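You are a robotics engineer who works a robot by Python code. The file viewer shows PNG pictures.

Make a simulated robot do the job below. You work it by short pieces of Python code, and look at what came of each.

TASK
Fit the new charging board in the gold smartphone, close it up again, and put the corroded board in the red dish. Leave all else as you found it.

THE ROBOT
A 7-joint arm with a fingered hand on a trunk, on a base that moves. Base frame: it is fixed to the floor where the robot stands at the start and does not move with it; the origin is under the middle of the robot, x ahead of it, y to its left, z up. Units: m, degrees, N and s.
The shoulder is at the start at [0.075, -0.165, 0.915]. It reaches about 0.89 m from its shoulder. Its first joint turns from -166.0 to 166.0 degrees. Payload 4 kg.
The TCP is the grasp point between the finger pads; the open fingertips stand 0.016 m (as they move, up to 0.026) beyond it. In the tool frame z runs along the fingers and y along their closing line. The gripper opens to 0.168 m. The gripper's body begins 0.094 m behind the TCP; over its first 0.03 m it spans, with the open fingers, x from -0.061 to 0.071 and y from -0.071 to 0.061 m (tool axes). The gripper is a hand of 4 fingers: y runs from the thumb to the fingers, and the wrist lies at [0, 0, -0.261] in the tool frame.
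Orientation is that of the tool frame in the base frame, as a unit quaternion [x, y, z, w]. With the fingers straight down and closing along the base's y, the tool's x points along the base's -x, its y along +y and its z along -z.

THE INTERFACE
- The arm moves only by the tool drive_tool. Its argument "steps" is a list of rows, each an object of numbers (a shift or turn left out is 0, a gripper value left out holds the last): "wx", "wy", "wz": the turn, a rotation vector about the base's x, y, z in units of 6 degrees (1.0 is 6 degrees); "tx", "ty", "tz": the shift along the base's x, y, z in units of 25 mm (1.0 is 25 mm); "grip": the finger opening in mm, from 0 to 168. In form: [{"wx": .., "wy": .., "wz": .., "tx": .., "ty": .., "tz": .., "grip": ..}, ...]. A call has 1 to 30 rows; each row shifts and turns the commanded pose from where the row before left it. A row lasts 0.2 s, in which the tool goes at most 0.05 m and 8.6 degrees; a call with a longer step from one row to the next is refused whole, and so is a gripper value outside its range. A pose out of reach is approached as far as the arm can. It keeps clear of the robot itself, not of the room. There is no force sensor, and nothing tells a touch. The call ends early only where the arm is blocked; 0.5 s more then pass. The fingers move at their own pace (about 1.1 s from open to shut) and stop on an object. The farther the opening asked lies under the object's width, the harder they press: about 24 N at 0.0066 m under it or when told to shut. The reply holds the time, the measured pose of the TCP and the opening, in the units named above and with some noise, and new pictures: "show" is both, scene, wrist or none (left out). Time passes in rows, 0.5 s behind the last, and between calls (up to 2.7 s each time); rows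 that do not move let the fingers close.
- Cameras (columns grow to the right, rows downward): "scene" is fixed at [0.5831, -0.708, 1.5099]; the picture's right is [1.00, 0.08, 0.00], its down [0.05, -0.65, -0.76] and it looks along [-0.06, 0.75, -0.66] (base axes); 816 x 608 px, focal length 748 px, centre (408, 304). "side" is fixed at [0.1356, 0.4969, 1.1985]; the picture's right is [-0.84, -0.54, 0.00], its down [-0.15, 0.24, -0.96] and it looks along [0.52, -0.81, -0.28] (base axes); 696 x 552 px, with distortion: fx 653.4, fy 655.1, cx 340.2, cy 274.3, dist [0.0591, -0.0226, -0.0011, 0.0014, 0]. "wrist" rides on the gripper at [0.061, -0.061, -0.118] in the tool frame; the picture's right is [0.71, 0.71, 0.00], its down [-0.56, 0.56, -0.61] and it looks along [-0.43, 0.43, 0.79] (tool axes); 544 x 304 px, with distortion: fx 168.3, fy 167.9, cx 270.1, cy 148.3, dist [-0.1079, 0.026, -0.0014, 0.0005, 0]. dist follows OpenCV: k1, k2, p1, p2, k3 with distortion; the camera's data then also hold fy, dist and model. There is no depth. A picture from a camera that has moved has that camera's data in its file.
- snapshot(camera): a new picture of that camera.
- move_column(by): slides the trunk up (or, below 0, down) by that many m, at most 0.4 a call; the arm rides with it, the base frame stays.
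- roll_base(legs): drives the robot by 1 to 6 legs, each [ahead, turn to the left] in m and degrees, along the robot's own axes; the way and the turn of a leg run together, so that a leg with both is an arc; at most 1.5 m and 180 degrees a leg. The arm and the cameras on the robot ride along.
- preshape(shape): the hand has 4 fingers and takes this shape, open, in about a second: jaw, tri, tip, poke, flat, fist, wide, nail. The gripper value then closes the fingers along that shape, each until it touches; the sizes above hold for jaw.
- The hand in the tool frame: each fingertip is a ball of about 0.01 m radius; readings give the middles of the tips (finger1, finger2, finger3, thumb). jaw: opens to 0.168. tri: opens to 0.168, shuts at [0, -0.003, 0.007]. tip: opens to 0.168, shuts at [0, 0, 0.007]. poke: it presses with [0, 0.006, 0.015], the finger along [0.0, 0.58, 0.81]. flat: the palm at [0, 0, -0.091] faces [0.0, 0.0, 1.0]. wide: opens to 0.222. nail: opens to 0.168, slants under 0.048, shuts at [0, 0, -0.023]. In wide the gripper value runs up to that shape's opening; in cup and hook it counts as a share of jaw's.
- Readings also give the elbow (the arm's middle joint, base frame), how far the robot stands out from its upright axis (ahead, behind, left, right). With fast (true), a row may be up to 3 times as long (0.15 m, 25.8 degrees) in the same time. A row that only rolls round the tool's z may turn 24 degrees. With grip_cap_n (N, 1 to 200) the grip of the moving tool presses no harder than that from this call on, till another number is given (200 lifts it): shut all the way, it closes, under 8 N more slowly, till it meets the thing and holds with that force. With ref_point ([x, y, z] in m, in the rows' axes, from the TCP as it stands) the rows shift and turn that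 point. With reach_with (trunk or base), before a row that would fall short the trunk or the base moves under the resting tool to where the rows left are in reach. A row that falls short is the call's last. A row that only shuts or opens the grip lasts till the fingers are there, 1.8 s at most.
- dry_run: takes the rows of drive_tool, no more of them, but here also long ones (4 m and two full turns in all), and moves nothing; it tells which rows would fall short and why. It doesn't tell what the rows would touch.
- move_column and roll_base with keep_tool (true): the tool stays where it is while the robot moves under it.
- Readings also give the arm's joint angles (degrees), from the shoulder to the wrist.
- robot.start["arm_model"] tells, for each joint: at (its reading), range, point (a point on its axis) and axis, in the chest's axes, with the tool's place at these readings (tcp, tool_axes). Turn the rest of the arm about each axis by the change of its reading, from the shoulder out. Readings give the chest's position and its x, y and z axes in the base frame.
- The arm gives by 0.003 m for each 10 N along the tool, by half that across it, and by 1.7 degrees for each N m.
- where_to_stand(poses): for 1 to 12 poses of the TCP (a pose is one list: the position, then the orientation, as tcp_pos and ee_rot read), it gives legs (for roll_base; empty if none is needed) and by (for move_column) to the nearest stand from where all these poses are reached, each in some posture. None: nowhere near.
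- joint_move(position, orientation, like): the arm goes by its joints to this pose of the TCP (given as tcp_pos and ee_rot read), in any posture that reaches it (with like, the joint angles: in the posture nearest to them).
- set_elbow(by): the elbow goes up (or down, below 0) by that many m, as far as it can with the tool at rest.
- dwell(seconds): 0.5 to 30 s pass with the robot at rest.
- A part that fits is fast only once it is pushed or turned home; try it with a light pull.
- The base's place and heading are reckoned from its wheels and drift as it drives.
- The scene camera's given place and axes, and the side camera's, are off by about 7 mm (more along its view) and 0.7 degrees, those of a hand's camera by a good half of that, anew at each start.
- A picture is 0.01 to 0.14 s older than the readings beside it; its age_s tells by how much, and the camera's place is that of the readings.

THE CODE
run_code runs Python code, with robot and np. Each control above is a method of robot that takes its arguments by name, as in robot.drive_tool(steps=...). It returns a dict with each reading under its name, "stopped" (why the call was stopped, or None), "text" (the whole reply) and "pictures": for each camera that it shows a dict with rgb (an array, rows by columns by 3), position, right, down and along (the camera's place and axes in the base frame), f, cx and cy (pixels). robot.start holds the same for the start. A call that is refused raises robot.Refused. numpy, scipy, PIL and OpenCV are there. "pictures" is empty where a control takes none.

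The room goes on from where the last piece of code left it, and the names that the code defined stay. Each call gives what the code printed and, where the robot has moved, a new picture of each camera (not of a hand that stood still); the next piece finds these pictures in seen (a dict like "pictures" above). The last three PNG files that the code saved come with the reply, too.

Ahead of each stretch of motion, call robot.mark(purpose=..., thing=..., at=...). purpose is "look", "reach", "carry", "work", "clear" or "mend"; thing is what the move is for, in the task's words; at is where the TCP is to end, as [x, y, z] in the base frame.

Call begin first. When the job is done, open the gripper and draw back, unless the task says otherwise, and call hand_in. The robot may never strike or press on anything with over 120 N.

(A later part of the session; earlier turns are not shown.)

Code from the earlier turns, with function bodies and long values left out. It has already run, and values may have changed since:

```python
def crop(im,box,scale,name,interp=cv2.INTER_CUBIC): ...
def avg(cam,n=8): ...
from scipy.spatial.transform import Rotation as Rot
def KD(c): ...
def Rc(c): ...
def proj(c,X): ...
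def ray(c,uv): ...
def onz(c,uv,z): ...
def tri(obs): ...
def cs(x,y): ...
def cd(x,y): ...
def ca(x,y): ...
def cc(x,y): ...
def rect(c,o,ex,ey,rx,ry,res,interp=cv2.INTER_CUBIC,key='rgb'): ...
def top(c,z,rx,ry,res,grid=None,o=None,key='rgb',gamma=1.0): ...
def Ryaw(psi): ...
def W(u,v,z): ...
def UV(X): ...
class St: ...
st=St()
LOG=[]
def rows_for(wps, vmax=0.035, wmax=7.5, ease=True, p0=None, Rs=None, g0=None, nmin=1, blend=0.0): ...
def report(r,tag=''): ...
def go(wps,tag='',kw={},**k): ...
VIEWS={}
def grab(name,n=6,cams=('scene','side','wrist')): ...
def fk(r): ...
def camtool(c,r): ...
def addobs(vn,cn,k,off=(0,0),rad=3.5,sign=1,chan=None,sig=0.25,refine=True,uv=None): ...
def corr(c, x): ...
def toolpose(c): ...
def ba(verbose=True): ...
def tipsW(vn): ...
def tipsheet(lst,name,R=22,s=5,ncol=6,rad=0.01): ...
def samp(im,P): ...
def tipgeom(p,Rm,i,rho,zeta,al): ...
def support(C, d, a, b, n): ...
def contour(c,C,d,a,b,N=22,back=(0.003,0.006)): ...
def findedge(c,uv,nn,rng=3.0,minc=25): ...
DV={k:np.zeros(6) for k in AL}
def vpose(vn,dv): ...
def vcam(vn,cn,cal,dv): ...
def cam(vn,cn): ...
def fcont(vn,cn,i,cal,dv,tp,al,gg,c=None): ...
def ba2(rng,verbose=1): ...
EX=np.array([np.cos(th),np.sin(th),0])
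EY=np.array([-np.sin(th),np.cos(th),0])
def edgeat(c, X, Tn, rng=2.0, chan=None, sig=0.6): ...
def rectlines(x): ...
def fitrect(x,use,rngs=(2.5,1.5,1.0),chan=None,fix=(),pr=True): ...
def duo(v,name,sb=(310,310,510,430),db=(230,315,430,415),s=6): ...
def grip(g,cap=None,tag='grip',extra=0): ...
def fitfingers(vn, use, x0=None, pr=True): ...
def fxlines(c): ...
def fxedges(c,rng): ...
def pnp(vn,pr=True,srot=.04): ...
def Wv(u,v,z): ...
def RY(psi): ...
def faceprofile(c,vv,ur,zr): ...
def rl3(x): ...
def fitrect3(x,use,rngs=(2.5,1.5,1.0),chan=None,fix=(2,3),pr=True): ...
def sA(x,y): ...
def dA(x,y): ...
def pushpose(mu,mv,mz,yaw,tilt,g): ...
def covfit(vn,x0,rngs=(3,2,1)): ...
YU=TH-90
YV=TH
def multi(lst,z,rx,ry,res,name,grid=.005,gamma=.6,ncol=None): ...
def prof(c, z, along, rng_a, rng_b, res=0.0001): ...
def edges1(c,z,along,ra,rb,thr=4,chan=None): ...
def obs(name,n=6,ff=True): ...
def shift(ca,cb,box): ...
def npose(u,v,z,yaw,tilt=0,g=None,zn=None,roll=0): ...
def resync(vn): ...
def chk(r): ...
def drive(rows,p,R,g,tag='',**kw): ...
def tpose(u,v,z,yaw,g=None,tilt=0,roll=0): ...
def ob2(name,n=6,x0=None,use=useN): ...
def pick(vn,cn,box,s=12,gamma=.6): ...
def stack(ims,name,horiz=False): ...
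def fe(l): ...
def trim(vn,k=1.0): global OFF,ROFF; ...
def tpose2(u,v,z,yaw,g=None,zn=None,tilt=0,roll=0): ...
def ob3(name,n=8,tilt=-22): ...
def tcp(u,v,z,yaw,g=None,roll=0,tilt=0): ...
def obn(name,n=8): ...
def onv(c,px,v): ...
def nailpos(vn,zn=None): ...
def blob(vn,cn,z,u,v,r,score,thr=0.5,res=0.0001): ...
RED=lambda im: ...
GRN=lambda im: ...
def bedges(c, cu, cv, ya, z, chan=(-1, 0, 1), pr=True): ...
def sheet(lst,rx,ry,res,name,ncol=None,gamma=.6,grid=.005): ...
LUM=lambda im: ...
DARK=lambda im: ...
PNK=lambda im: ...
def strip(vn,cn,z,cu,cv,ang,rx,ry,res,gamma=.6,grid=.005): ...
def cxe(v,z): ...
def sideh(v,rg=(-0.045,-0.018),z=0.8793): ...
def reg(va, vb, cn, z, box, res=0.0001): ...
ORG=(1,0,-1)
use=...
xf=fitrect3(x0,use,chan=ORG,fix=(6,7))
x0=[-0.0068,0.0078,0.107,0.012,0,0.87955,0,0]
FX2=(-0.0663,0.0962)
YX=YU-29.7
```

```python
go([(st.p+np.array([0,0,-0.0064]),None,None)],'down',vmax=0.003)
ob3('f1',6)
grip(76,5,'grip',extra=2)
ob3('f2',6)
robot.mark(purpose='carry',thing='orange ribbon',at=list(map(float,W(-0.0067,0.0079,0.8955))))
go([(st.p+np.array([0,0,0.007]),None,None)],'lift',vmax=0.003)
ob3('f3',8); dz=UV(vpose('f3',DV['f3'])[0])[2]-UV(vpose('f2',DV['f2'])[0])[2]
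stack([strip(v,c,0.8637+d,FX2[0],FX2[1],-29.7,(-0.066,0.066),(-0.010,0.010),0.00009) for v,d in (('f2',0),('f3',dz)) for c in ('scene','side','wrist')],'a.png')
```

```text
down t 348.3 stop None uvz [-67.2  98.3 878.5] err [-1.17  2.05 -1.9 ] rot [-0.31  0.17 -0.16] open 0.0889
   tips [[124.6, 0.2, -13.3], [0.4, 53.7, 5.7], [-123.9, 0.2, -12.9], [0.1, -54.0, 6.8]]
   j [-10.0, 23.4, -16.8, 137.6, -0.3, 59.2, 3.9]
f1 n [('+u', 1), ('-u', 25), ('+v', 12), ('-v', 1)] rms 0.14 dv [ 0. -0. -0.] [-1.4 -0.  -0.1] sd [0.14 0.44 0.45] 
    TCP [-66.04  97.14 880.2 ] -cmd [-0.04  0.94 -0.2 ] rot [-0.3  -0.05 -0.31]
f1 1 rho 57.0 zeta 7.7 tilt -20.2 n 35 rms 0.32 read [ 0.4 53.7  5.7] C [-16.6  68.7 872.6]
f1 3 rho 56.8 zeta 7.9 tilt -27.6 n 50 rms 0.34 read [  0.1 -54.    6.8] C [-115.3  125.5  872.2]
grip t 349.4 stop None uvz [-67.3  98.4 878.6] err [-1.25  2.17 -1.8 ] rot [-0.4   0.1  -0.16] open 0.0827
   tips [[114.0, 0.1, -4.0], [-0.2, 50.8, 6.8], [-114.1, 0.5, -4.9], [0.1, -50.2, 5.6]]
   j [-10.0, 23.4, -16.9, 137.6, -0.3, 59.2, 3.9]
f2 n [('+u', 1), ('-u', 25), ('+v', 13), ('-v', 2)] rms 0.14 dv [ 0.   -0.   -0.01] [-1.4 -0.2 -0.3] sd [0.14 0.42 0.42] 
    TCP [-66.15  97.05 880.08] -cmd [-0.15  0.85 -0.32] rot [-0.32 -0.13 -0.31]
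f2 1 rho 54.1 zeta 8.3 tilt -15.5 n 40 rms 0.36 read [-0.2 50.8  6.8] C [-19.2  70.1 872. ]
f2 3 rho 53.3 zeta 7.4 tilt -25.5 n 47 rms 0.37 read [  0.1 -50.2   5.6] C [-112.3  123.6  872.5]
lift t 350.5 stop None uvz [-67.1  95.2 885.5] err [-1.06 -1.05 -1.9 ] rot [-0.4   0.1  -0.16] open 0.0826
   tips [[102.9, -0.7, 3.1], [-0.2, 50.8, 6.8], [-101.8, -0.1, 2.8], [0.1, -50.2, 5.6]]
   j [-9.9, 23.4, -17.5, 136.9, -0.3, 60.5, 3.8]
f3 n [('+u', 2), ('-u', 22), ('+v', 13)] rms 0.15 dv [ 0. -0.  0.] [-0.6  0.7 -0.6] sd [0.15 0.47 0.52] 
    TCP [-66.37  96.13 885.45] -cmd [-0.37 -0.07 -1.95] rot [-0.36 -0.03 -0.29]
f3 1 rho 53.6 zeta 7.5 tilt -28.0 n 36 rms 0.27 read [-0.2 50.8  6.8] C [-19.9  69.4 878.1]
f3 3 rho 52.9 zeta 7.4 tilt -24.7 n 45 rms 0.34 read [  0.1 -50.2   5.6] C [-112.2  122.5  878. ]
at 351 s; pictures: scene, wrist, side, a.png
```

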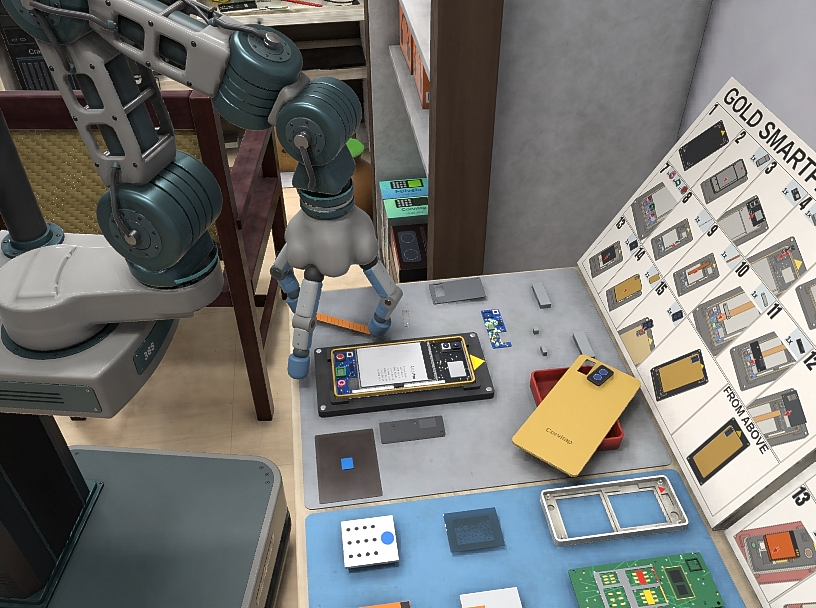

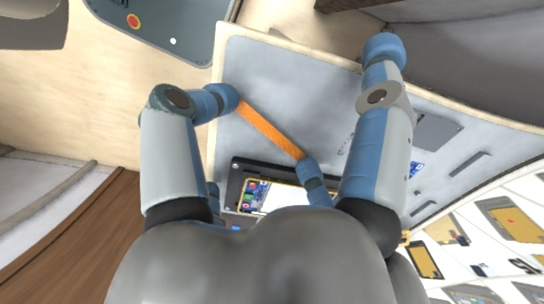

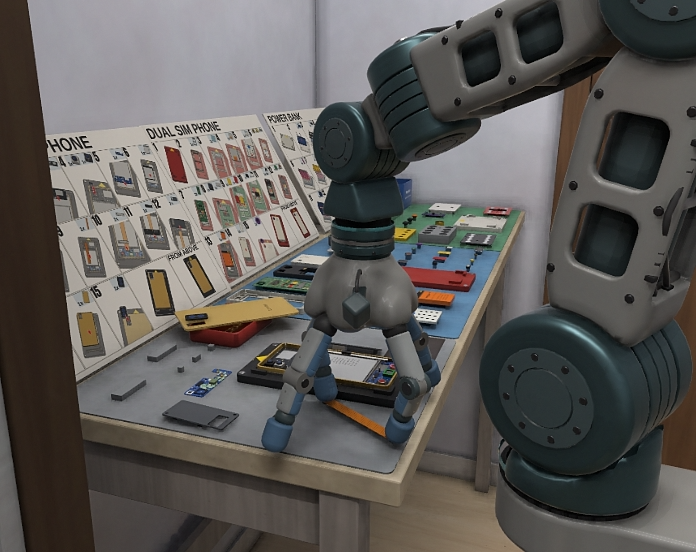

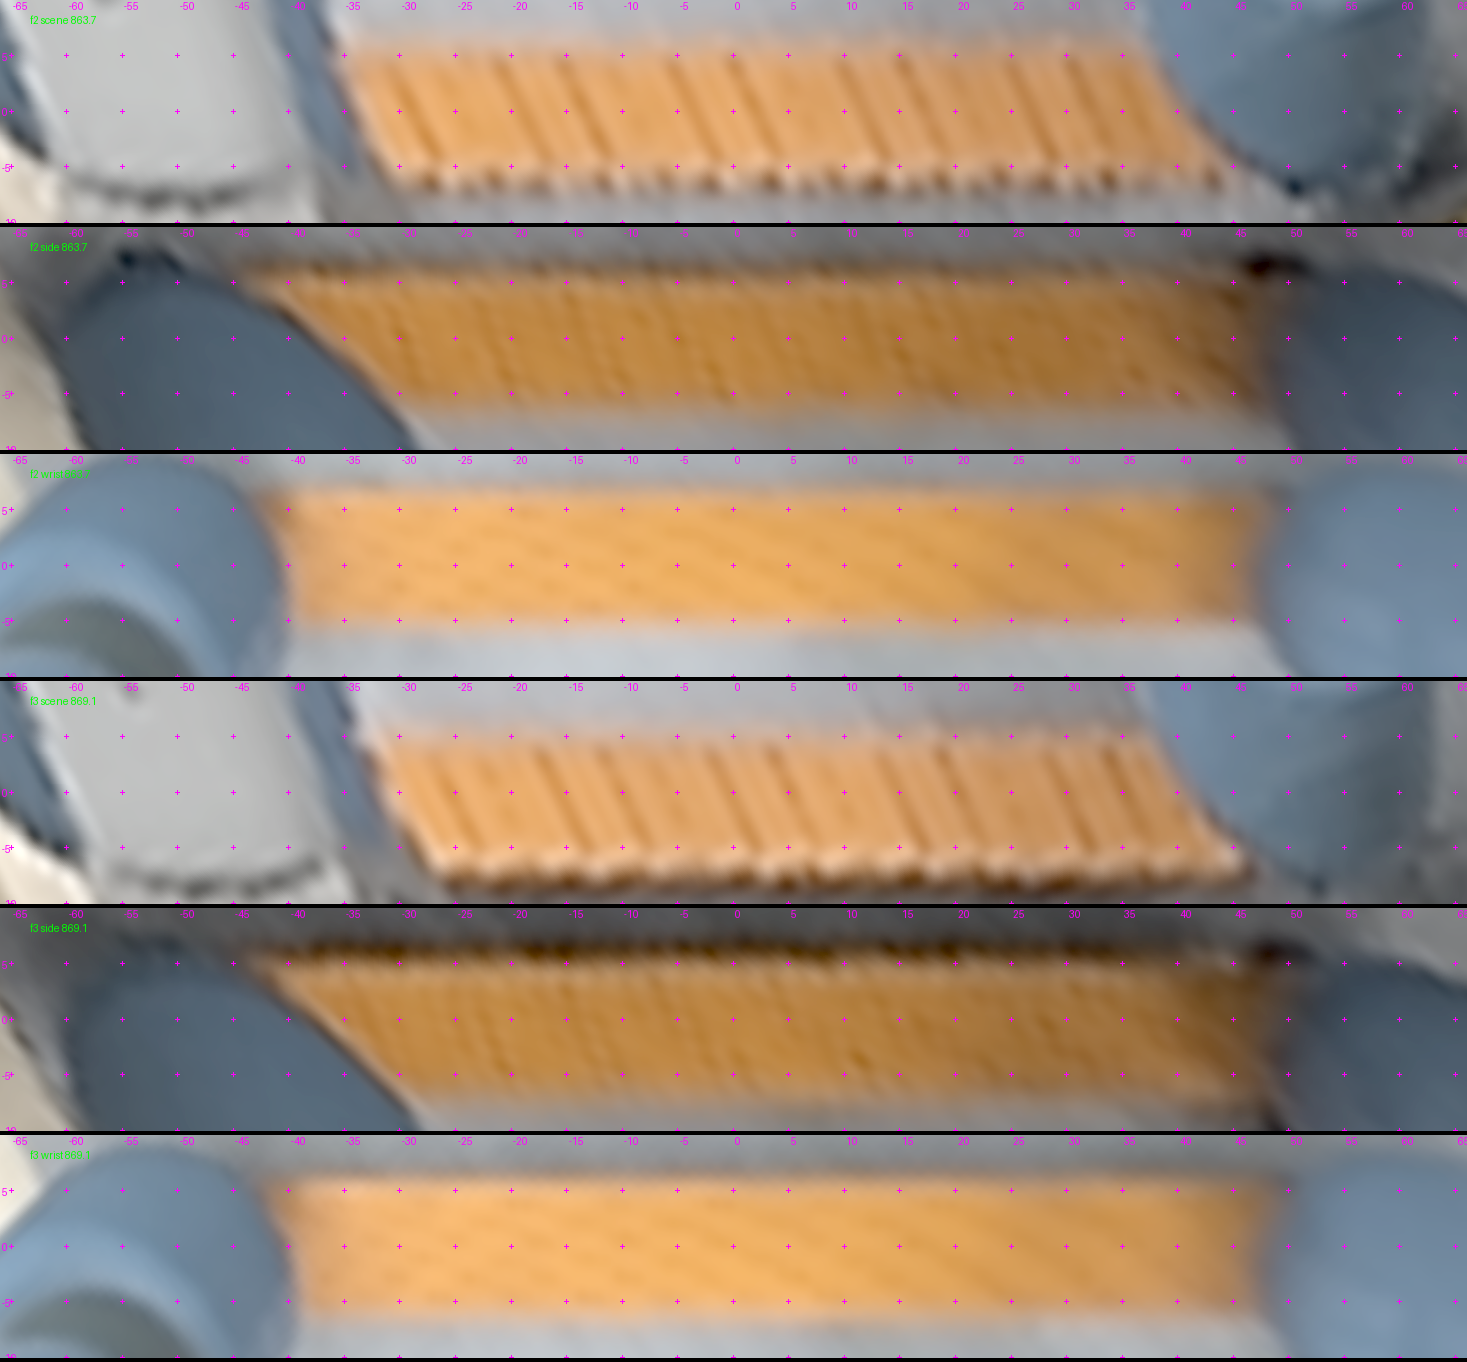

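```python
OFF=EX*(0.0005)+EY*0.0003+np.array([0,0,0.0017]); ROFF=Rot.from_rotvec(np.radians([0.35,-0.1,0.25]))
FS=(-0.0069,0.0079)
go([tcp(-0.064,0.093,0.904,YX+1),tcp(-0.055,0.078,0.910,YX+6),tcp(-0.012,0.015,0.910,YU-2),tcp(FS[0],FS[1],0.905,YU-0.3),tcp(FS[0],FS[1],0.8985,YU-0.3)],'carry',vmax=0.016)
ob3('f4',10); zz=UV(vpose('f4',DV['f4'])[0])[2]-0.0162
stack([strip(v,c,z,-0.0067,0.0079,0,(-0.066,0.066),(-0.010,0.010),0.00009) for c in ('scene','side','wrist') for v,z in (('flx2',0.8795),('f4',zz))],'a.png')
def fxe(v,z):
    for cn in ('wrist','scene','side'):
        print(v,cn,[[a for a,b in fe(edges1(cam(v,cn),z,'u',rg,(-0.001,0.017),thr=25 if cn!='side' else 10,chan=ORG))] for rg in ((-0.040,-0.028),(-0.024,-0.012),(0.012,0.024))])
fxe('flx1',0.8795); fxe('f4',zz)
```

```text
carry t 353.2 stop None uvz [ -5.6   8.5 898.5] err [ 0.82  0.33 -1.7 ] rot [-0.4  -0.15 -0.22] open 0.0823
   tips [[102.9, -0.7, 3.1], [-0.2, 50.8, 6.8], [-101.8, -0.1, 2.8], [0.1, -50.2, 5.6]]
   j [2.6, 14.0, -0.6, 117.6, -0.1, 62.8, -29.0]
f4 n [('+u', 13), ('-u', 20), ('+v', 25), ('-v', 21)] rms 0.17 dv [ 0.01 -0.    0.01] [-1.4  0.1  0.2] sd [0.08 0.09 0.16] 
    TCP [ -6.68   8.16 898.32] -cmd [-0.28 -0.04 -1.88] rot [-0.5  -0.13 -0.27]
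f4 1 rho 53.8 zeta 7.3 tilt -26.6 n 44 rms 0.28 read [-0.2 50.8  6.8] C [ 47.2   7.8 891.2]
f4 3 rho 53.1 zeta 6.9 tilt -24.2 n 50 rms 0.26 read [  0.1 -50.2   5.6] C [-59.7   8.4 891.3]
flx1 wrist [[2.1, 14.0], [2.1, 14.0], [2.3, 13.8]]
flx1 scene [[1.7, 13.6], [1.9, 13.6], []]
flx1 side [[1.5, 13.8], [1.6, 13.8], [1.6, 13.8]]
f4 wrist [[2.2, 14.2], [2.1, 14.1], [2.0, 13.9]]
f4 scene [[2.1, 14.2], [2.1, 14.1], []]
f4 side [[1.1, 13.7], [1.0, 13.7], []]
at 353 s; pictures: scene, wrist, side, a.png
```

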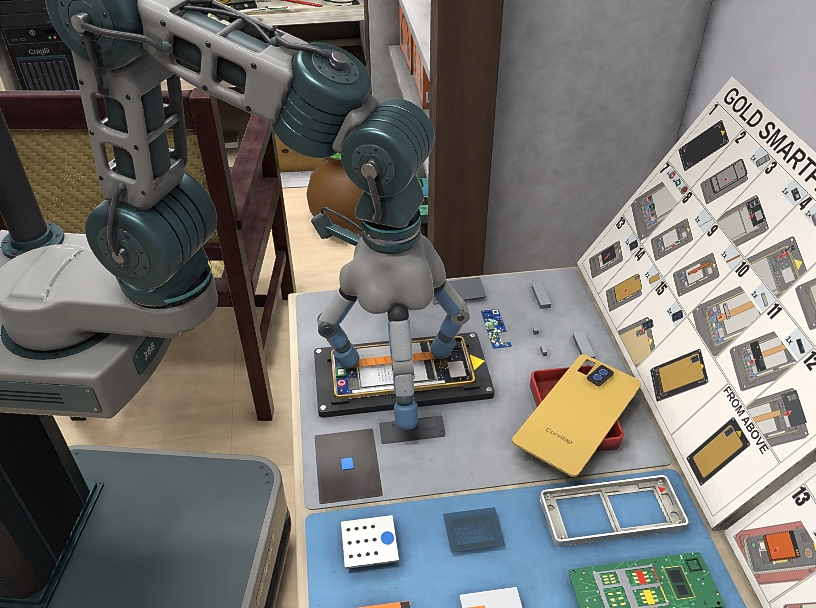

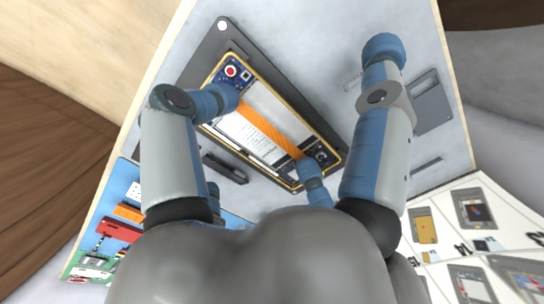

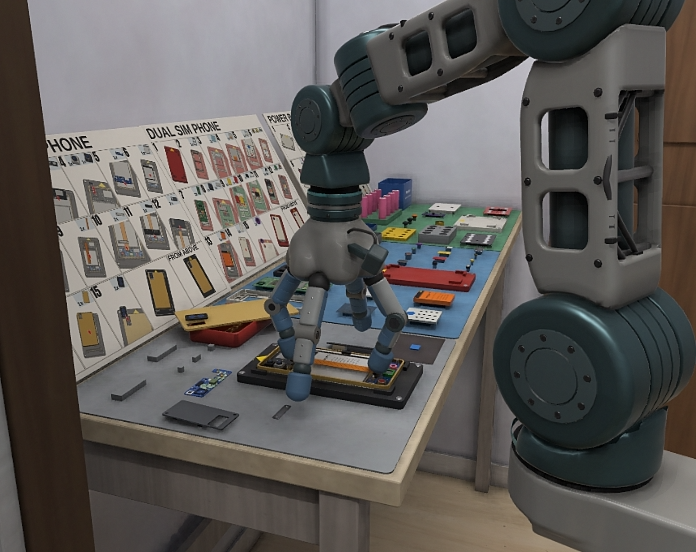

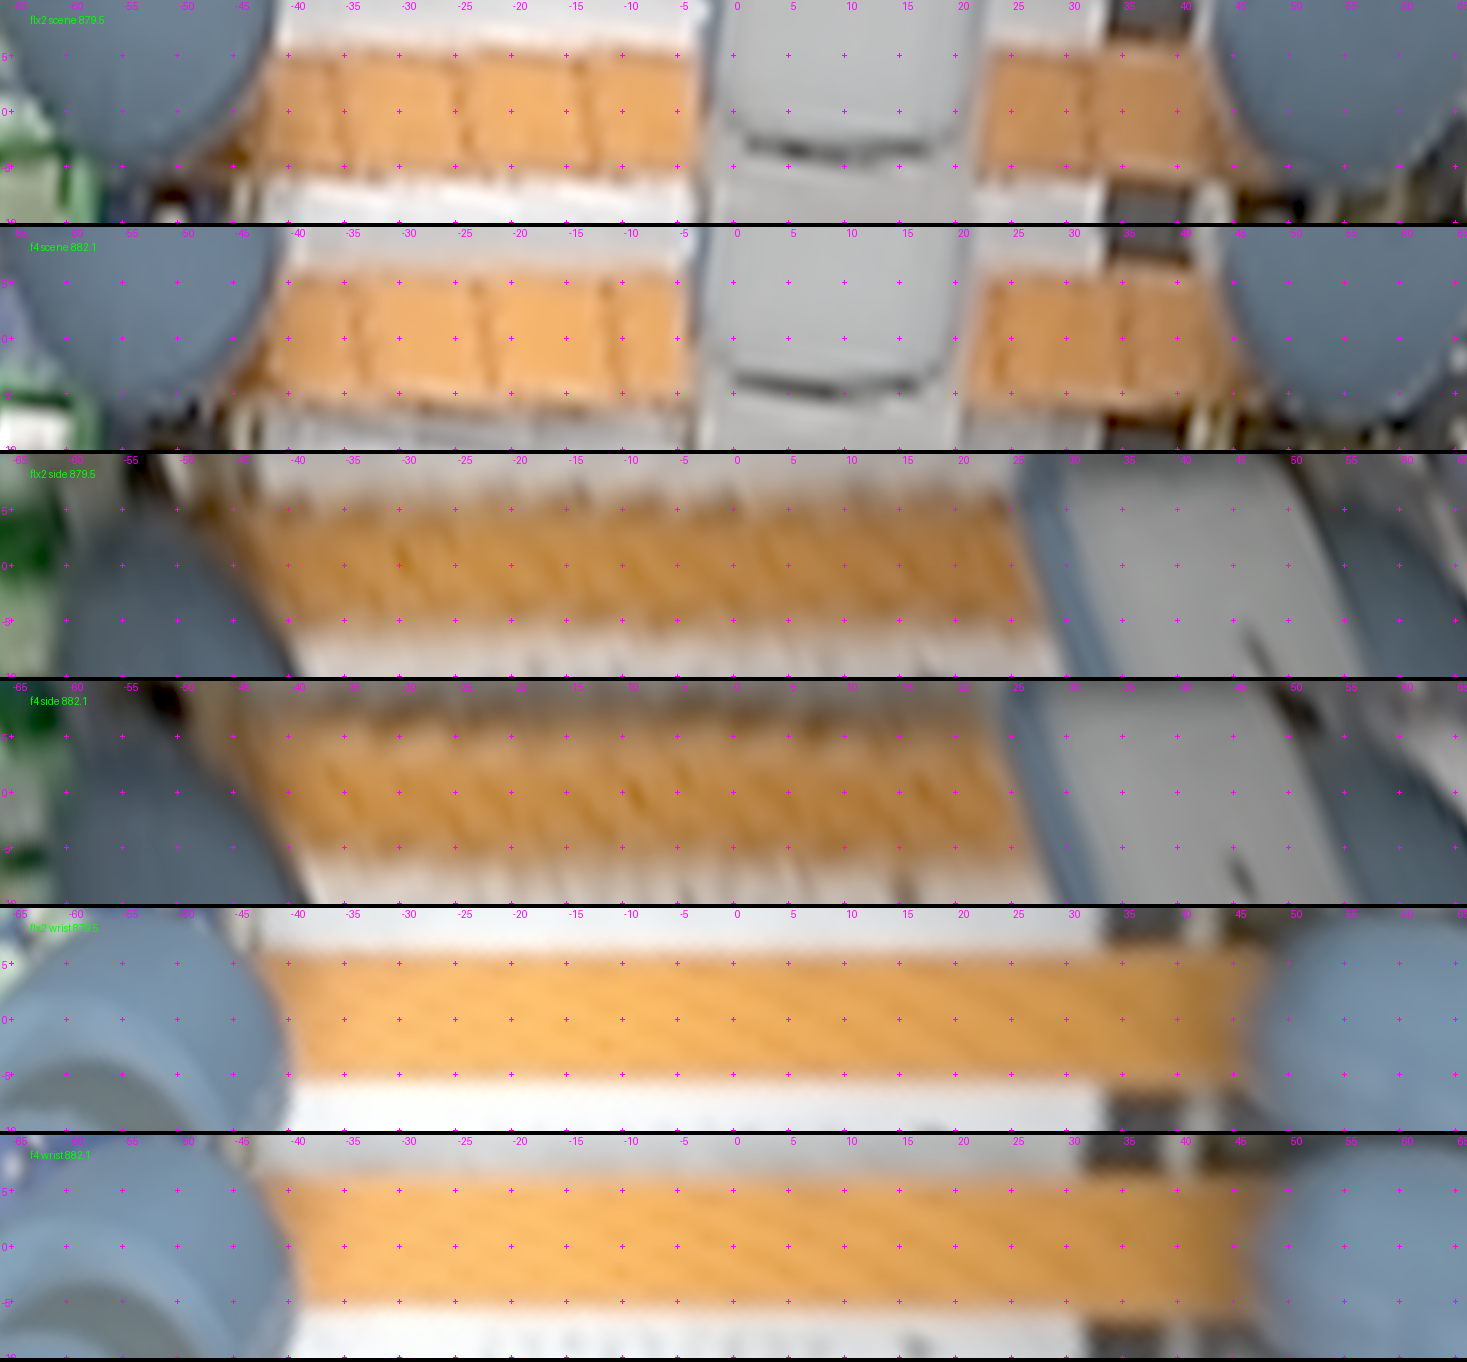

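```python
R1=Rot.from_rotvec([0,0,np.radians(0.15)])*st.R
go([(st.p+np.array([0,0,-0.003])-EX*0.0003-EY*0.0001,R1,None)],'down',vmax=0.0012)
ob3('f5',8); fxe('f5',0.8795)
```

```text
down t 354.2 stop None uvz [ -6.9   9.3 896.6] err [-0.23  1.24 -0.6 ] rot [-0.4  -0.15 -0.11] open 0.0823
   tips [[102.9, -0.7, 3.1], [-0.2, 50.8, 6.8], [-101.8, -0.1, 2.8], [0.1, -50.2, 5.6]]
   j [2.7, 13.9, -0.7, 118.1, 0.0, 62.3, -29.5]
f5 n [('+u', 12), ('-u', 19), ('+v', 21), ('-v', 21)] rms 0.18 dv [0.01 0.   0.01] [-1.3 -0.9 -1. ] sd [0.08 0.1  0.16] 
    TCP [ -7.5    8.62 896.56] -cmd [-0.8   0.52 -0.64] rot [-0.42 -0.05  0.06]
f5 1 rho 54.0 zeta 7.1 tilt -21.2 n 42 rms 0.39 read [-0.2 50.8  6.8] C [ 46.5   8.8 889.6]
f5 3 rho 52.7 zeta 7.9 tilt -22.5 n 44 rms 0.27 read [  0.1 -50.2   5.6] C [-60.2   8.5 888.6]
f5 wrist [[1.9, 14.0], [2.0, 13.9], [2.4, 14.0]]
f5 scene [[3.0, 14.8], [3.2, 14.9], []]
f5 side [[0.2, 12.5], [0.0, 12.4], []]
at 354 s; pictures: scene, wrist, side
```

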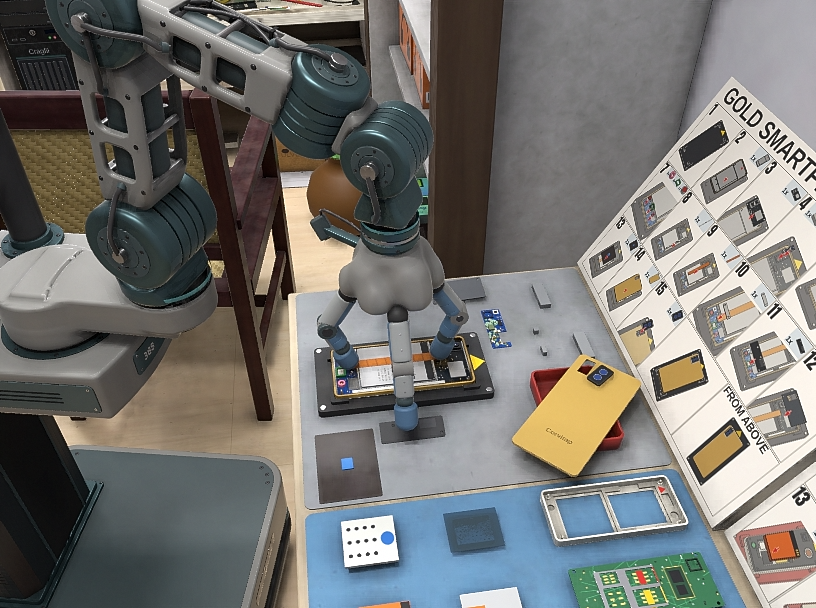

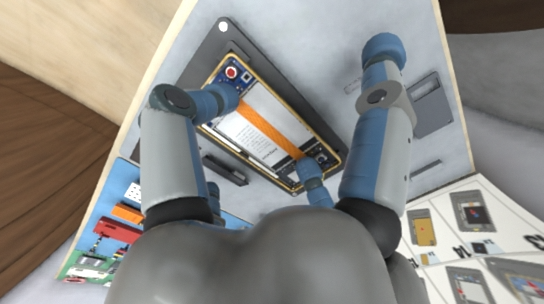

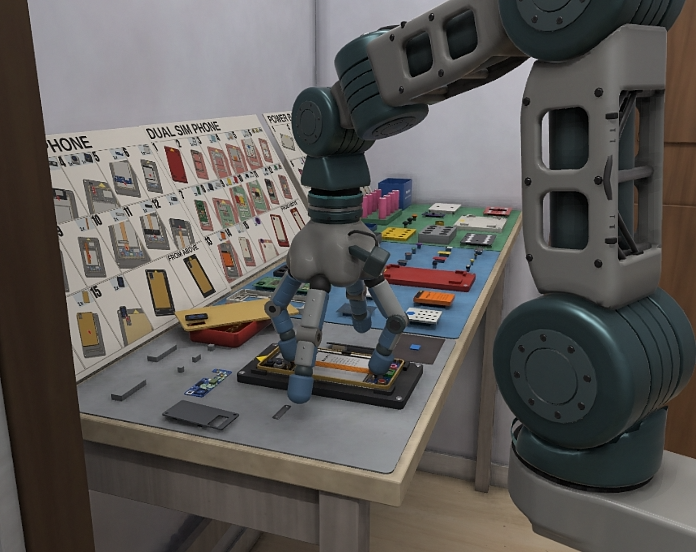

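```python
go([(st.p+np.array([0,0,-0.0002])+EX*0.0005-EY*0.0005,None,None),(st.p+np.array([0,0,-0.0008])+EX*0.0005-EY*0.0005,None,None)],'down',vmax=0.0007)
ob3('f6',8); fxe('f6',0.8795)
```

```text
down t 355.1 stop None uvz [ -6.6   8.  895.7] err [-0.41  0.44 -0.7 ] rot [-0.4  -0.15 -0.11] open 0.0823
   tips [[102.9, -0.7, 3.1], [-0.2, 50.8, 6.8], [-101.8, -0.1, 2.8], [0.1, -50.2, 5.6]]
   j [2.7, 14.0, -0.5, 118.1, -0.1, 62.2, -29.5]
f6 n [('+u', 10), ('-u', 19), ('+v', 20), ('-v', 20)] rms 0.17 dv [ 0.01 -0.    0.03] [-0.8  0.4  0.3] sd [0.08 0.11 0.17] 
    TCP [ -7.29   8.14 895.48] -cmd [-1.09  0.54 -0.92] rot [-0.42 -0.06 -0.09]
f6 1 rho 53.9 zeta 7.1 tilt -19.5 n 40 rms 0.26 read [-0.2 50.8  6.8] C [ 46.6   8.1 888.5]
f6 3 rho 53.0 zeta 7.4 tilt -21.4 n 48 rms 0.24 read [  0.1 -50.2   5.6] C [-60.2   8.1 887.9]
f6 wrist [[2.1, 14.0], [2.1, 14.0], [2.4, 13.9]]
f6 scene [[1.7, 13.5], [1.9, 13.5], []]
f6 side [[1.6, 13.9], [1.6, 13.9], []]
at 355 s; pictures: scene, wrist, side
```

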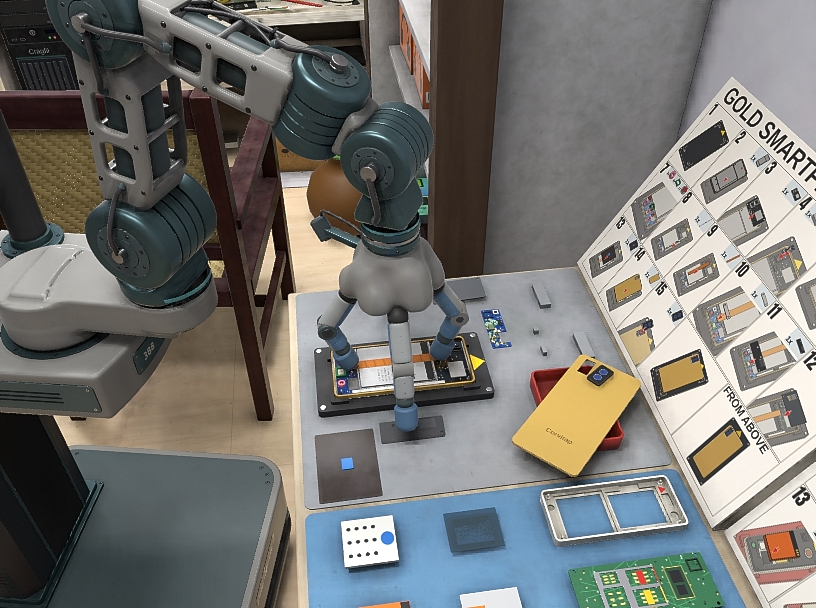

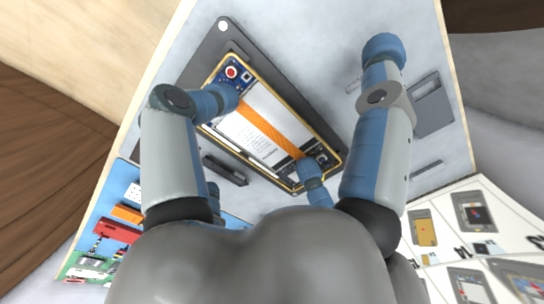

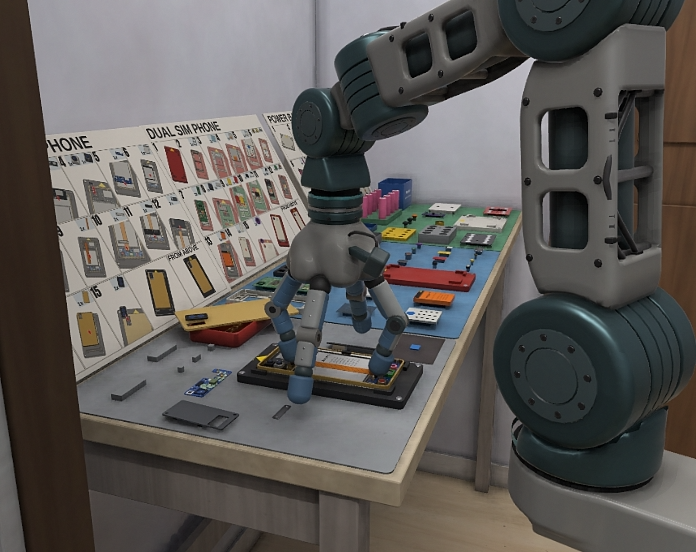

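```python
robot.mark(purpose='work',thing='orange ribbon',at=list(map(float,W(-0.0067,0.0079,0.895))))
pc=st.p.copy()
go([(pc+np.array([0,0,-0.007]),None,None)],'press',vmax=0.002)
ob3('f7',6); fxe('f7',0.8795)
go([(pc+np.array([0,0,0.0005]),None,None)],'unload',vmax=0.003,kw=dict(grip_cap_n=1))
go([(pc+np.array([0,0,0.0027]),None,None)],'pull',vmax=0.001)
ob3('f8',6); fxe('f8',0.8795)
```

```text
press t 356.4 stop None uvz [ -6.    7.8 894.1] err [0.15 0.21 4.7 ] rot [-0.48 -0.24 -0.11] open 0.0823
   tips [[102.9, -0.7, 3.1], [0.1, 50.0, 5.5], [-101.8, -0.1, 2.8], [-0.8, -50.9, 6.3]]
   j [2.7, 13.9, -0.2, 118.1, 0.0, 61.8, -29.4]
f7 n [('+u', 10), ('-u', 19), ('+v', 22), ('-v', 20)] rms 0.15 dv [ 0.01 -0.    0.03] [-0.7 -1.5  0.6] sd [0.08 0.1  0.16] 
    TCP [ -6.78   8.1  894.55] -cmd [-0.58  0.5   5.15] rot [-0.5  -0.16 -0.08]
f7 1 rho 53.3 zeta 7.2 tilt -19.0 n 39 rms 0.32 read [ 0.1 50.   5.5] C [ 46.6   8.1 887.6]
f7 3 rho 53.2 zeta 7.0 tilt -21.8 n 45 rms 0.30 read [ -0.8 -50.9   6.3] C [-60.    8.1 887.4]
f7 wrist [[2.1, 13.9], [2.1, 13.9], [2.4, 13.9]]
f7 scene [[1.6, 13.5], [1.8, 13.5], []]
f7 side [[1.7, 14.0], [1.9, 13.9], []]
unload t 358.4 stop None uvz [ -6.1   7.6 894.1] err [ 0.11  0.02 -2.8 ] rot [-0.4  -0.15 -0.11] open 0.0819
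   tips [[118.6, 0.1, -7.7], [-0.8, 50.2, 7.2], [-119.1, -0.3, -7.7], [0.0, -50.1, 6.5]]
   j [2.7, 13.9, -0.4, 118.0, 0.0, 62.2, -29.4]
pull t 359.7 stop None uvz [ -6.7   6.8 895.9] err [-0.48 -0.77 -3.2 ] rot [-0.4  -0.15 -0.11] open 0.081
   tips [[119.1, -0.5, -8.7], [-0.8, 50.2, 7.2], [-119.5, 0.0, -8.6], [0.4, -50.7, 7.7]]
   j [2.7, 13.9, -0.6, 117.9, -0.1, 62.4, -29.4]
f8 n [('+u', 10), ('-u', 21), ('+v', 24), ('-v', 21)] rms 0.14 dv [0.01 0.   0.02] [-2.2 -0.8 -0.3] sd [0.08 0.09 0.16] 
    TCP [ -6.76   8.19 896.59] -cmd [-0.56  0.59 -2.51] rot [-0.46 -0.09  0.01]
f8 1 rho 53.5 zeta 7.7 tilt -18.8 n 39 rms 0.29 read [-0.8 50.2  7.2] C [ 46.7   8.3 889.1]
f8 3 rho 53.0 zeta 7.4 tilt -22.5 n 47 rms 0.25 read [  0.4 -50.7   7.7] C [-59.8   8.1 889. ]
f8 wrist [[1.9, 13.8], [2.0, 13.9], [2.4, 13.9]]
f8 scene [[1.8, 13.6], [1.9, 13.6], []]
f8 side [[1.4, 13.6], [1.5, 13.6], [1.7, 13.9]]
at 360 s; pictures: scene, wrist, side
```

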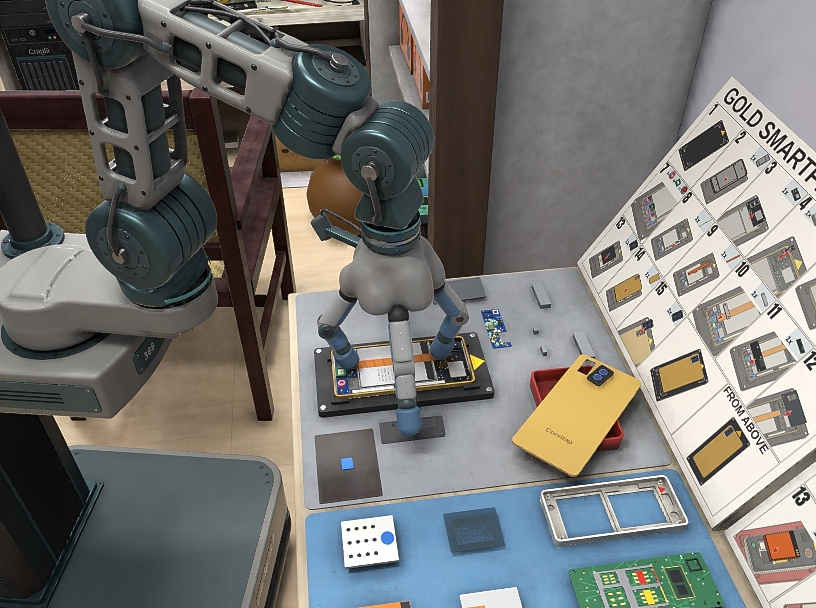

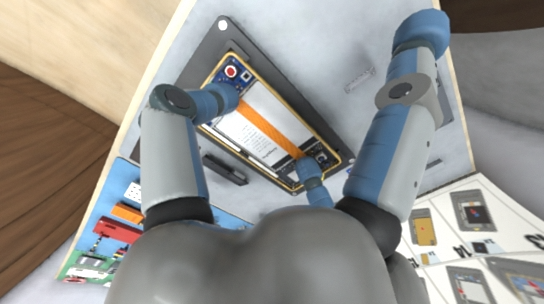

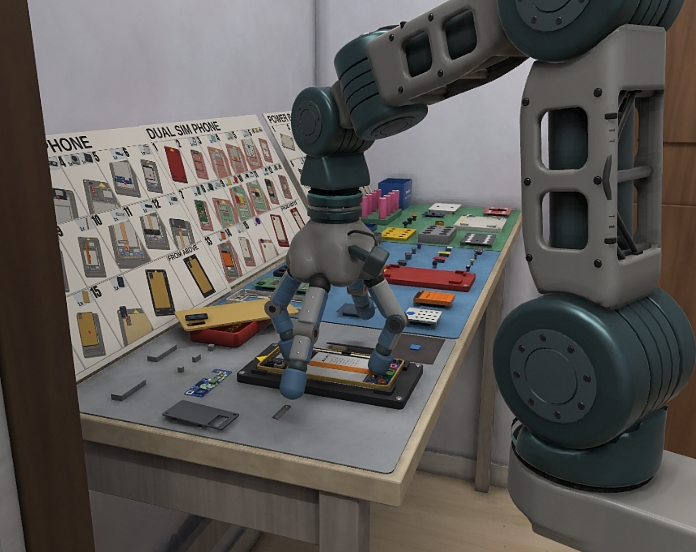

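```python
for i,l in enumerate(LOG):
    if 52<=i<=84:
        Rr=(Ryaw(YV).inv()*l[2]).as_euler('xyz',degrees=True)
        print(i,l[0],np.round(UV(l[1])*1000,1),np.round(Rr,1),l[3],l[4]['opening'],np.round(np.array(l[4]['fingertips'])*1000,1)[[1,3,0]].tolist())
for vn in VIEWS:
    if vn.startswith('brk') and vn in DV: print(vn,VIEWS[vn]['r']['t'],np.round(UV(vpose(vn,DV[vn])[0])*1000,2),np.round(UV(VIEWS[vn]['cmd'][0])*1000,1),VIEWS[vn]['r']['opening'],VIEWS[vn]['cmd'][2])
sheet([(v,c,0.8628) for v,c in [('f8','scene'),('f8','side'),('f8','wrist'),('g0','wrist'),('f0','wrist'),('brk8b','wrist')]],(0.006,0.031),(0.076,0.120),0.0001,'a.png',ncol=6,grid=.002,gamma=.9)
sheet([(v,c,0.8803) for v,c in [('top4','scene'),('top4','side'),('in0','wrist'),('brk0','wrist'),('brk5','wrist'),('brk6','wrist')]],(-0.070,-0.045),(-0.014,0.030),0.0001,'b.png',ncol=6,grid=.002,gamma=.9)
```

```text
52 grip [-64.4  -1.9 899.7] [-0.2  0.1 89.9] 0 0.001 [[0.2, 11.7, 7.6], [0.7, -11.1, 7.2], [111.0, -0.3, -3.1]]
53 pull [-64.4  -1.9 906.7] [-0.2  0.1 89.9] 0 0.0015 [[-0.3, 8.2, 5.1], [0.0, -7.6, 6.8], [97.8, 0.1, 4.9]]
54 grip [-64.4  -1.9 906.7] [-0.2  0.1 89.9] 14 0.0142 [[-0.1, 16.2, 6.7], [-0.4, -16.2, 6.7], [124.4, -0.6, -12.1]]
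55 down [-64.4  -1.9 899.8] [-0.2  0.1 89.9] 14 0.0143 [[-0.1, 16.2, 6.7], [-0.4, -16.2, 6.7], [124.4, -0.6, -12.1]]
56 grip [-64.4  -1.9 899.8] [-0.2  0.1 89.9] 0 0.004 [[0.3, 11.7, 6.2], [0.1, -12.6, 7.1], [110.0, -0.3, -2.6]]
57 lift [-64.4  -1.9 905.8] [-0.2  0.1 89.9] 0 0.004 [[0.3, 11.7, 6.2], [0.1, -12.6, 7.1], [98.8, -0.2, 4.9]]
58 carry [  2.1 -84.9 893.7] [-0.1 -0.2 -0. ] 0 0.004 [[0.3, 11.7, 6.2], [0.1, -12.6, 7.1], [98.8, -0.2, 4.9]]
59 set [  2.1 -84.9 882.2] [-0.1 -0.2 -0. ] 0 0.0038 [[-0.3, 8.2, 4.6], [-0.5, -7.4, 5.2], [98.8, -0.2, 4.9]]
60 grip [  2.1 -84.9 882.2] [-0.1 -0.2 -0. ] 3.05 0.0038 [[-0.3, 8.2, 4.6], [-0.5, -7.4, 5.2], [98.8, -0.2, 4.9]]
61 grip [  2.1 -84.9 882.2] [-0.1 -0.2 -0. ] 18 0.02 [[-0.2, 21.6, 7.3], [-0.9, -19.3, 6.9], [125.1, -0.5, -12.3]]
62 up [ 30.1 -39.9 938.7] [-0.2 -0.1 40. ] 26 0.025 [[0.0, 22.0, 6.6], [-0.4, -21.7, 6.4], [124.0, -0.7, -12.5]]
63 to top [ 58.1   0.6 902.7] [-0.2  0.1 89.9] 26 0.025 [[0.0, 22.0, 6.6], [-0.4, -21.7, 6.4], [124.0, -0.7, -12.5]]
64 narrow [ 58.3   0.2 901.6] [-0.4  0.2 90. ] 21.8 0.0233 [[0.5, 12.8, 3.1], [-0.2, -14.4, 4.0], [120.6, -0.5, -9.6]]
65 down [ 58.3   0.2 898.6] [-0.4  0.2 90. ] 21.8 0.0215 [[-0.1, 20.3, 6.0], [0.1, -19.7, 6.6], [123.6, -0.5, -12.3]]
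66 grip [ 58.3   0.2 898.6] [-0.4  0.2 90. ] 0 0.0161 [[-0.1, 19.7, 7.8], [-0.9, -18.4, 6.0], [112.0, -0.2, -4.5]]
67 pull [ 58.3   0.2 906.1] [-0.4  0.2 90. ] 0 0.0162 [[-0.1, 19.7, 7.8], [-0.9, -18.4, 6.0], [97.7, 0.3, 5.2]]
68 carry [ 92.7 139.2 893.1] [-0.2 -0.4 -0. ] 0 0.0162 [[-0.1, 19.7, 7.8], [-0.9, -18.4, 6.0], [97.7, 0.3, 5.2]]
69 set [ 92.7 139.2 882.7] [-0.2 -0.4 -0. ] 0 0.0162 [[-0.1, 19.7, 7.8], [-0.9, -18.4, 6.0], [97.7, 0.3, 5.2]]
70 grip [ 92.7 139.2 882.7] [-0.2 -0.4 -0. ] 28 0.0303 [[-0.1, 21.3, 4.5], [-0.6, -21.3, 5.8], [124.4, 0.1, -12.3]]
71 to brk [-57.6   8.5 904. ] [-0.2 -0.1 -0. ] 21 0.0225 [[-0.5, 20.2, 7.8], [0.5, -20.8, 6.0], [123.8, -0.1, -13.3]]
72 down [-57.8   9.  899. ] [ 0.2  0.2 -0.1] 21 0.0225 [[-0.5, 20.2, 7.8], [0.5, -20.8, 6.0], [123.8, -0.1, -13.3]]
73 grip [-57.8   9.  899. ] [ 0.2  0.2 -0.1] 0 0.0081 [[0.3, 9.9, 5.9], [-0.2, -9.0, 3.8], [114.0, 0.2, -4.1]]
74 dw [-57.8   9.  899. ] [ 0.2  0.2 -0.1] 0 0.0 [[-0.6, 7.1, 7.4], [-0.3, -8.4, 6.5], [122.3, 0.0, -11.1]]
75 grip [-57.8   9.  899. ] [ 0.2  0.2 -0.1] 19 0.0186 [[-0.4, 18.6, 6.9], [-0.4, -17.9, 7.2], [123.7, -0.2, -12.4]]
76 low [-57.8   9.  897.7] [ 0.2  0.2 -0.1] 19 0.0186 [[-0.4, 18.6, 6.9], [-0.4, -17.9, 7.2], [123.7, -0.2, -12.4]]
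77 grip [-57.8   9.  897.7] [ 0.2  0.2 -0.1] 0 0.0102 [[0.3, 15.2, 6.7], [0.3, -12.6, 6.6], [108.4, -0.4, -1.2]]
78 pull [-57.8   9.  905.7] [ 0.2  0.2 -0.1] 0 0.0085 [[0.3, 15.2, 6.7], [0.0, -12.6, 6.3], [96.8, -0.4, 5.3]]
79 carry [ 19.9  95.8 887.7] [ 0.2  0.2 -0.1] 0 0.008 [[0.3, 15.2, 6.7], [-0.9, -11.5, 6.2], [96.8, -0.4, 5.3]]
80 set [ 19.9  95.8 882. ] [ 0.2  0.2 -0.1] 0 0.008 [[0.3, 15.2, 6.7], [-0.9, -11.5, 6.2], [96.8, -0.4, 5.3]]
81 grip [ 19.9  95.8 882. ] [ 0.2  0.2 -0.1] 21 0.0207 [[-0.2, 20.2, 7.1], [0.0, -19.9, 6.9], [122.8, 0.0, -12.3]]
82 up [ 11.9  75.8 924.7] [ 0.2  0.2 -0.1] 21 0.0208 [[-0.2, 20.2, 7.1], [0.0, -19.9, 6.9], [123.8, 0.4, -13.0]]
83 toflex [ -6.9   9.1 903.7] [ 0.2 -0.2 89.9] 86 0.0852 [[-0.3, 52.2, 6.6], [-0.4, -52.4, 6.9], [123.8, 0.4, -13.0]]
84 down [ -7.3   9.  897.4] [ 0.2  0.1 90.2] 89.1 0.0884 [[-0.4, 53.5, 6.4], [1.4, -53.6, 7.6], [123.8, 0.4, -13.0]]
brk0 110.1 [-57.46   7.55 902.55] [-57.6   8.5 904. ] 0.0225 21
brk1 110.8 [-56.86   8.63 898.01] [-57.8   9.  899. ] 0.0225 21
brk2 112.5 [-57.54   7.83 898.18] [-57.8   9.  899. ] 0.0081 0
brk3 114.9 [-57.4    8.02 898.42] [-57.8   9.  899. ] 0.0 0
brk4 116.9 [-57.35   8.06 897.24] [-57.8   9.  897.7] 0.0186 19
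brk5 118.4 [-57.4    7.9  897.29] [-57.8   9.  897.7] 0.0102 0
brk6 120.2 [-57.48   8.27 905.27] [-57.8   9.  905.7] 0.0085 0
brk7 122.5 [ 20.31  94.9  886.62] [ 19.9  95.8 887.7] 0.008 0
brk8 125.8 [ 12.14  73.83 924.35] [ 11.9  75.8 924.7] 0.0208 21
brk8b 125.8 [ 12.14  73.83 924.35] [ 11.9  75.8 924.7] 0.0208 21
at 360 s; pictures: a.png, b.png
```

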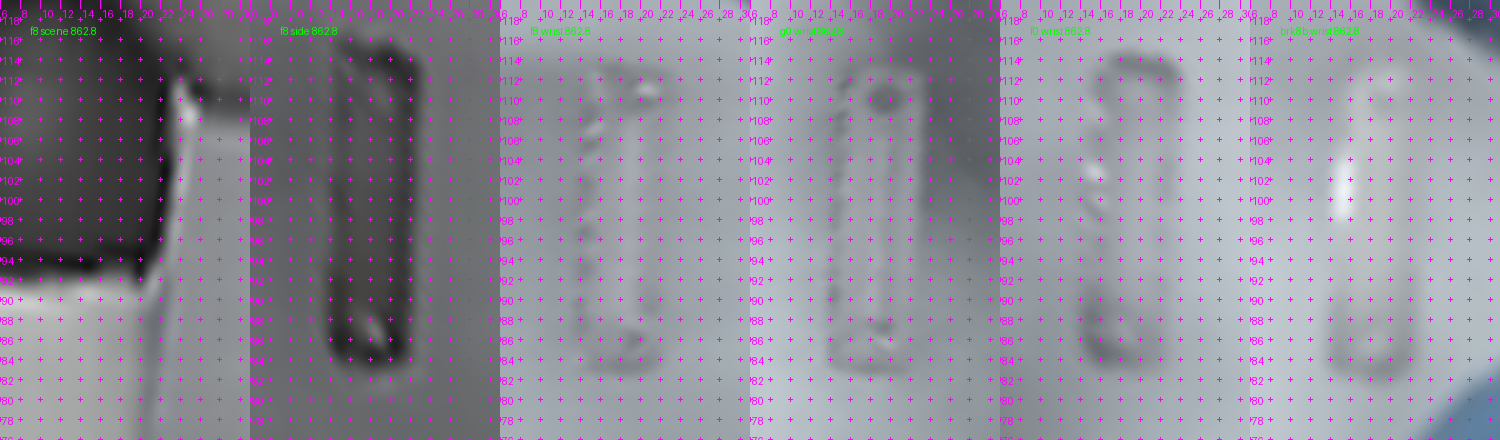

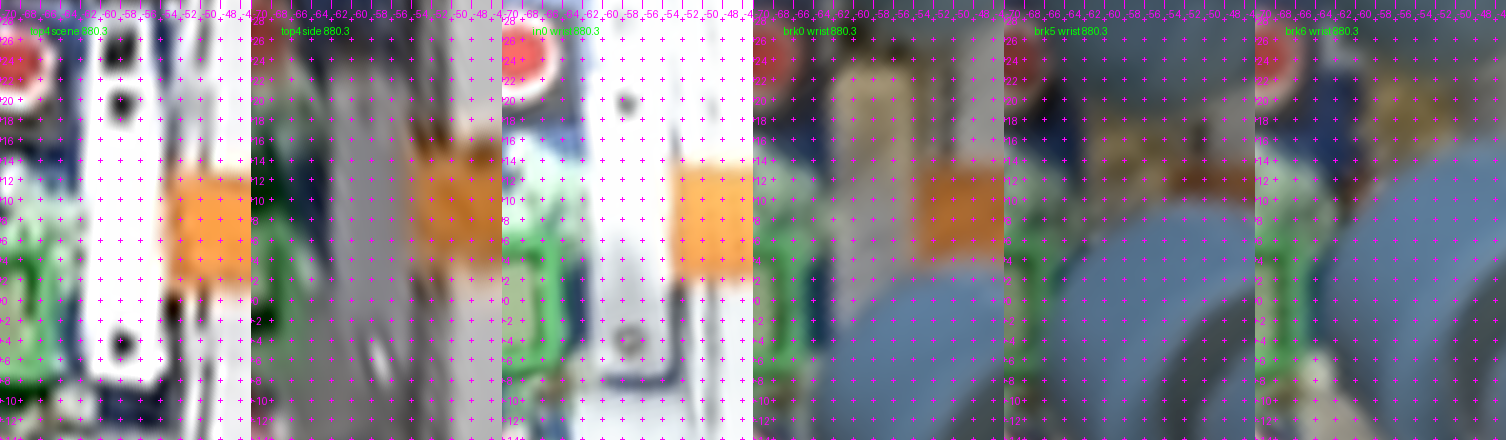

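```python
robot.mark(purpose='clear',thing='orange ribbon',at=list(map(float,W(-0.0067,0.0079,0.905))))
grip(85.5,6,'open')
BR2=(0.0183,0.0983); YB=YV-2.5
robot.mark(purpose='reach',thing='silver bracket',at=list(map(float,W(BR2[0],BR2[1],0.880))))
OFF=EX*(0.0003)+EY*0.0002+np.array([0,0,0.0018]); ROFF=Rot.from_rotvec(np.radians([0.1,0.2,0.15]))
go([(st.p+np.array([0,0,0.008]),None,85.5),tcp(-0.003,0.02,0.913,YU+10,70),tcp(0.008,0.06,0.913,YU+45,19),tcp(BR2[0]-0.001,BR2[1]-0.004,0.908,YB-5,19),tcp(BR2[0],BR2[1],0.898,YB,19),tcp(BR2[0],BR2[1],0.885,YB,19)],'to bracket',vmax=0.015,wmax=8)
ob3('b0',10,tilt=-38)
sheet([(v,c,0.8627) for v,c in [('b0','scene'),('b0','side'),('b0','wrist')]],(-0.002,0.040),(0.070,0.126),0.0001,'a.png',ncol=3,gamma=.8)
xs=fitrect3([-0.0068,0.0078,0.1066,0.012,0,0.87955,0,0],[(cam('b0','scene'),['+v','-v','+u','-u']),(cam('b0','side'),['+v','-v'])],chan=ORG,fix=(2,3,6,7))
xs=fitrect3([-0.0068,0.0078,0.1066,0.012,0,0.87955,0,0],[(cam('top4','scene'),['+v','-v']),(cam('brk8b','scene'),['+v','-v','+u','-u']),(cam('top0','side'),['+v','-v'])],chan=ORG,fix=(2,3,6,7))
sheet([(v,'scene',0.8795) for v in ('brk8b','b0')],(-0.082,0.060),(-0.038,0.038),0.00013,'b.png',ncol=1,gamma=.8)
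```

```text
open t 360.5 stop None uvz [ -5.5   7.6 898.7] err [ 0.71 -0.02 -0.4 ] rot [-0.4  -0.15 -0.11] open 0.0845
   tips [[123.9, 0.3, -11.9], [0.2, 51.8, 8.2], [-123.6, -0.7, -11.9], [-0.5, -51.5, 7.2]]
   j [2.7, 13.9, -0.6, 117.7, -0.1, 62.6, -29.4]
to bracket t 363.7 stop None uvz [ 17.7  99.3 884.9] err [-0.94  0.84 -1.9 ] rot [-0.1  -0.2  -0.09] open 0.0186
   tips [[124.5, -0.1, -12.7], [0.0, 18.5, 7.5], [-123.1, 0.5, -12.8], [0.4, -19.3, 7.3]]
   j [6.2, -9.5, -0.8, 120.7, 0.1, 60.3, -97.1]
b0 n [('+u', 18), ('+v', 12), ('-v', 10)] rms 0.24 dv [0.01 0.   0.02] [ 1.1 -2.1 -1.5] sd [0.28 0.08 0.21] 
    TCP [ 19.08  97.16 883.88] -cmd [ 0.48 -1.34 -2.92] rot [-0.19 -0.12 -0.08]
b0 1 rho 21.7 zeta 7.9 tilt -37.7 n 23 rms 0.24 read [ 0.  18.5  7.5] C [ 20.  118.8 875.9]
b0 3 rho 22.1 zeta 8.1 tilt -34.3 n 40 rms 0.37 read [  0.4 -19.3   7.3] C [ 18.1  75.  875.8]
+v 0.12/0.18 -v -0.01/0.15 +u 0.13/0.06 -u -0.12/0.09 +v -0.00/0.48 -v 0.00/0.57 
 c [ -6.65   7.75 879.51] size [106.6  12. ] yaw 0.12 tilt [ 0. -0.]
+v 0.12/0.19 -v -0.00/0.14 +v 0.12/0.15 -v -0.12/0.17 +u 0.00/0.08 -u 0.00/0.06 +v -0.00/0.24 -v 0.00/0.13 
 c [ -6.63   7.74 879.51] size [106.6  12. ] yaw 0.13 tilt [-0. -0.]
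at 364 s; pictures: scene, wrist, side, a.png, b.png
```

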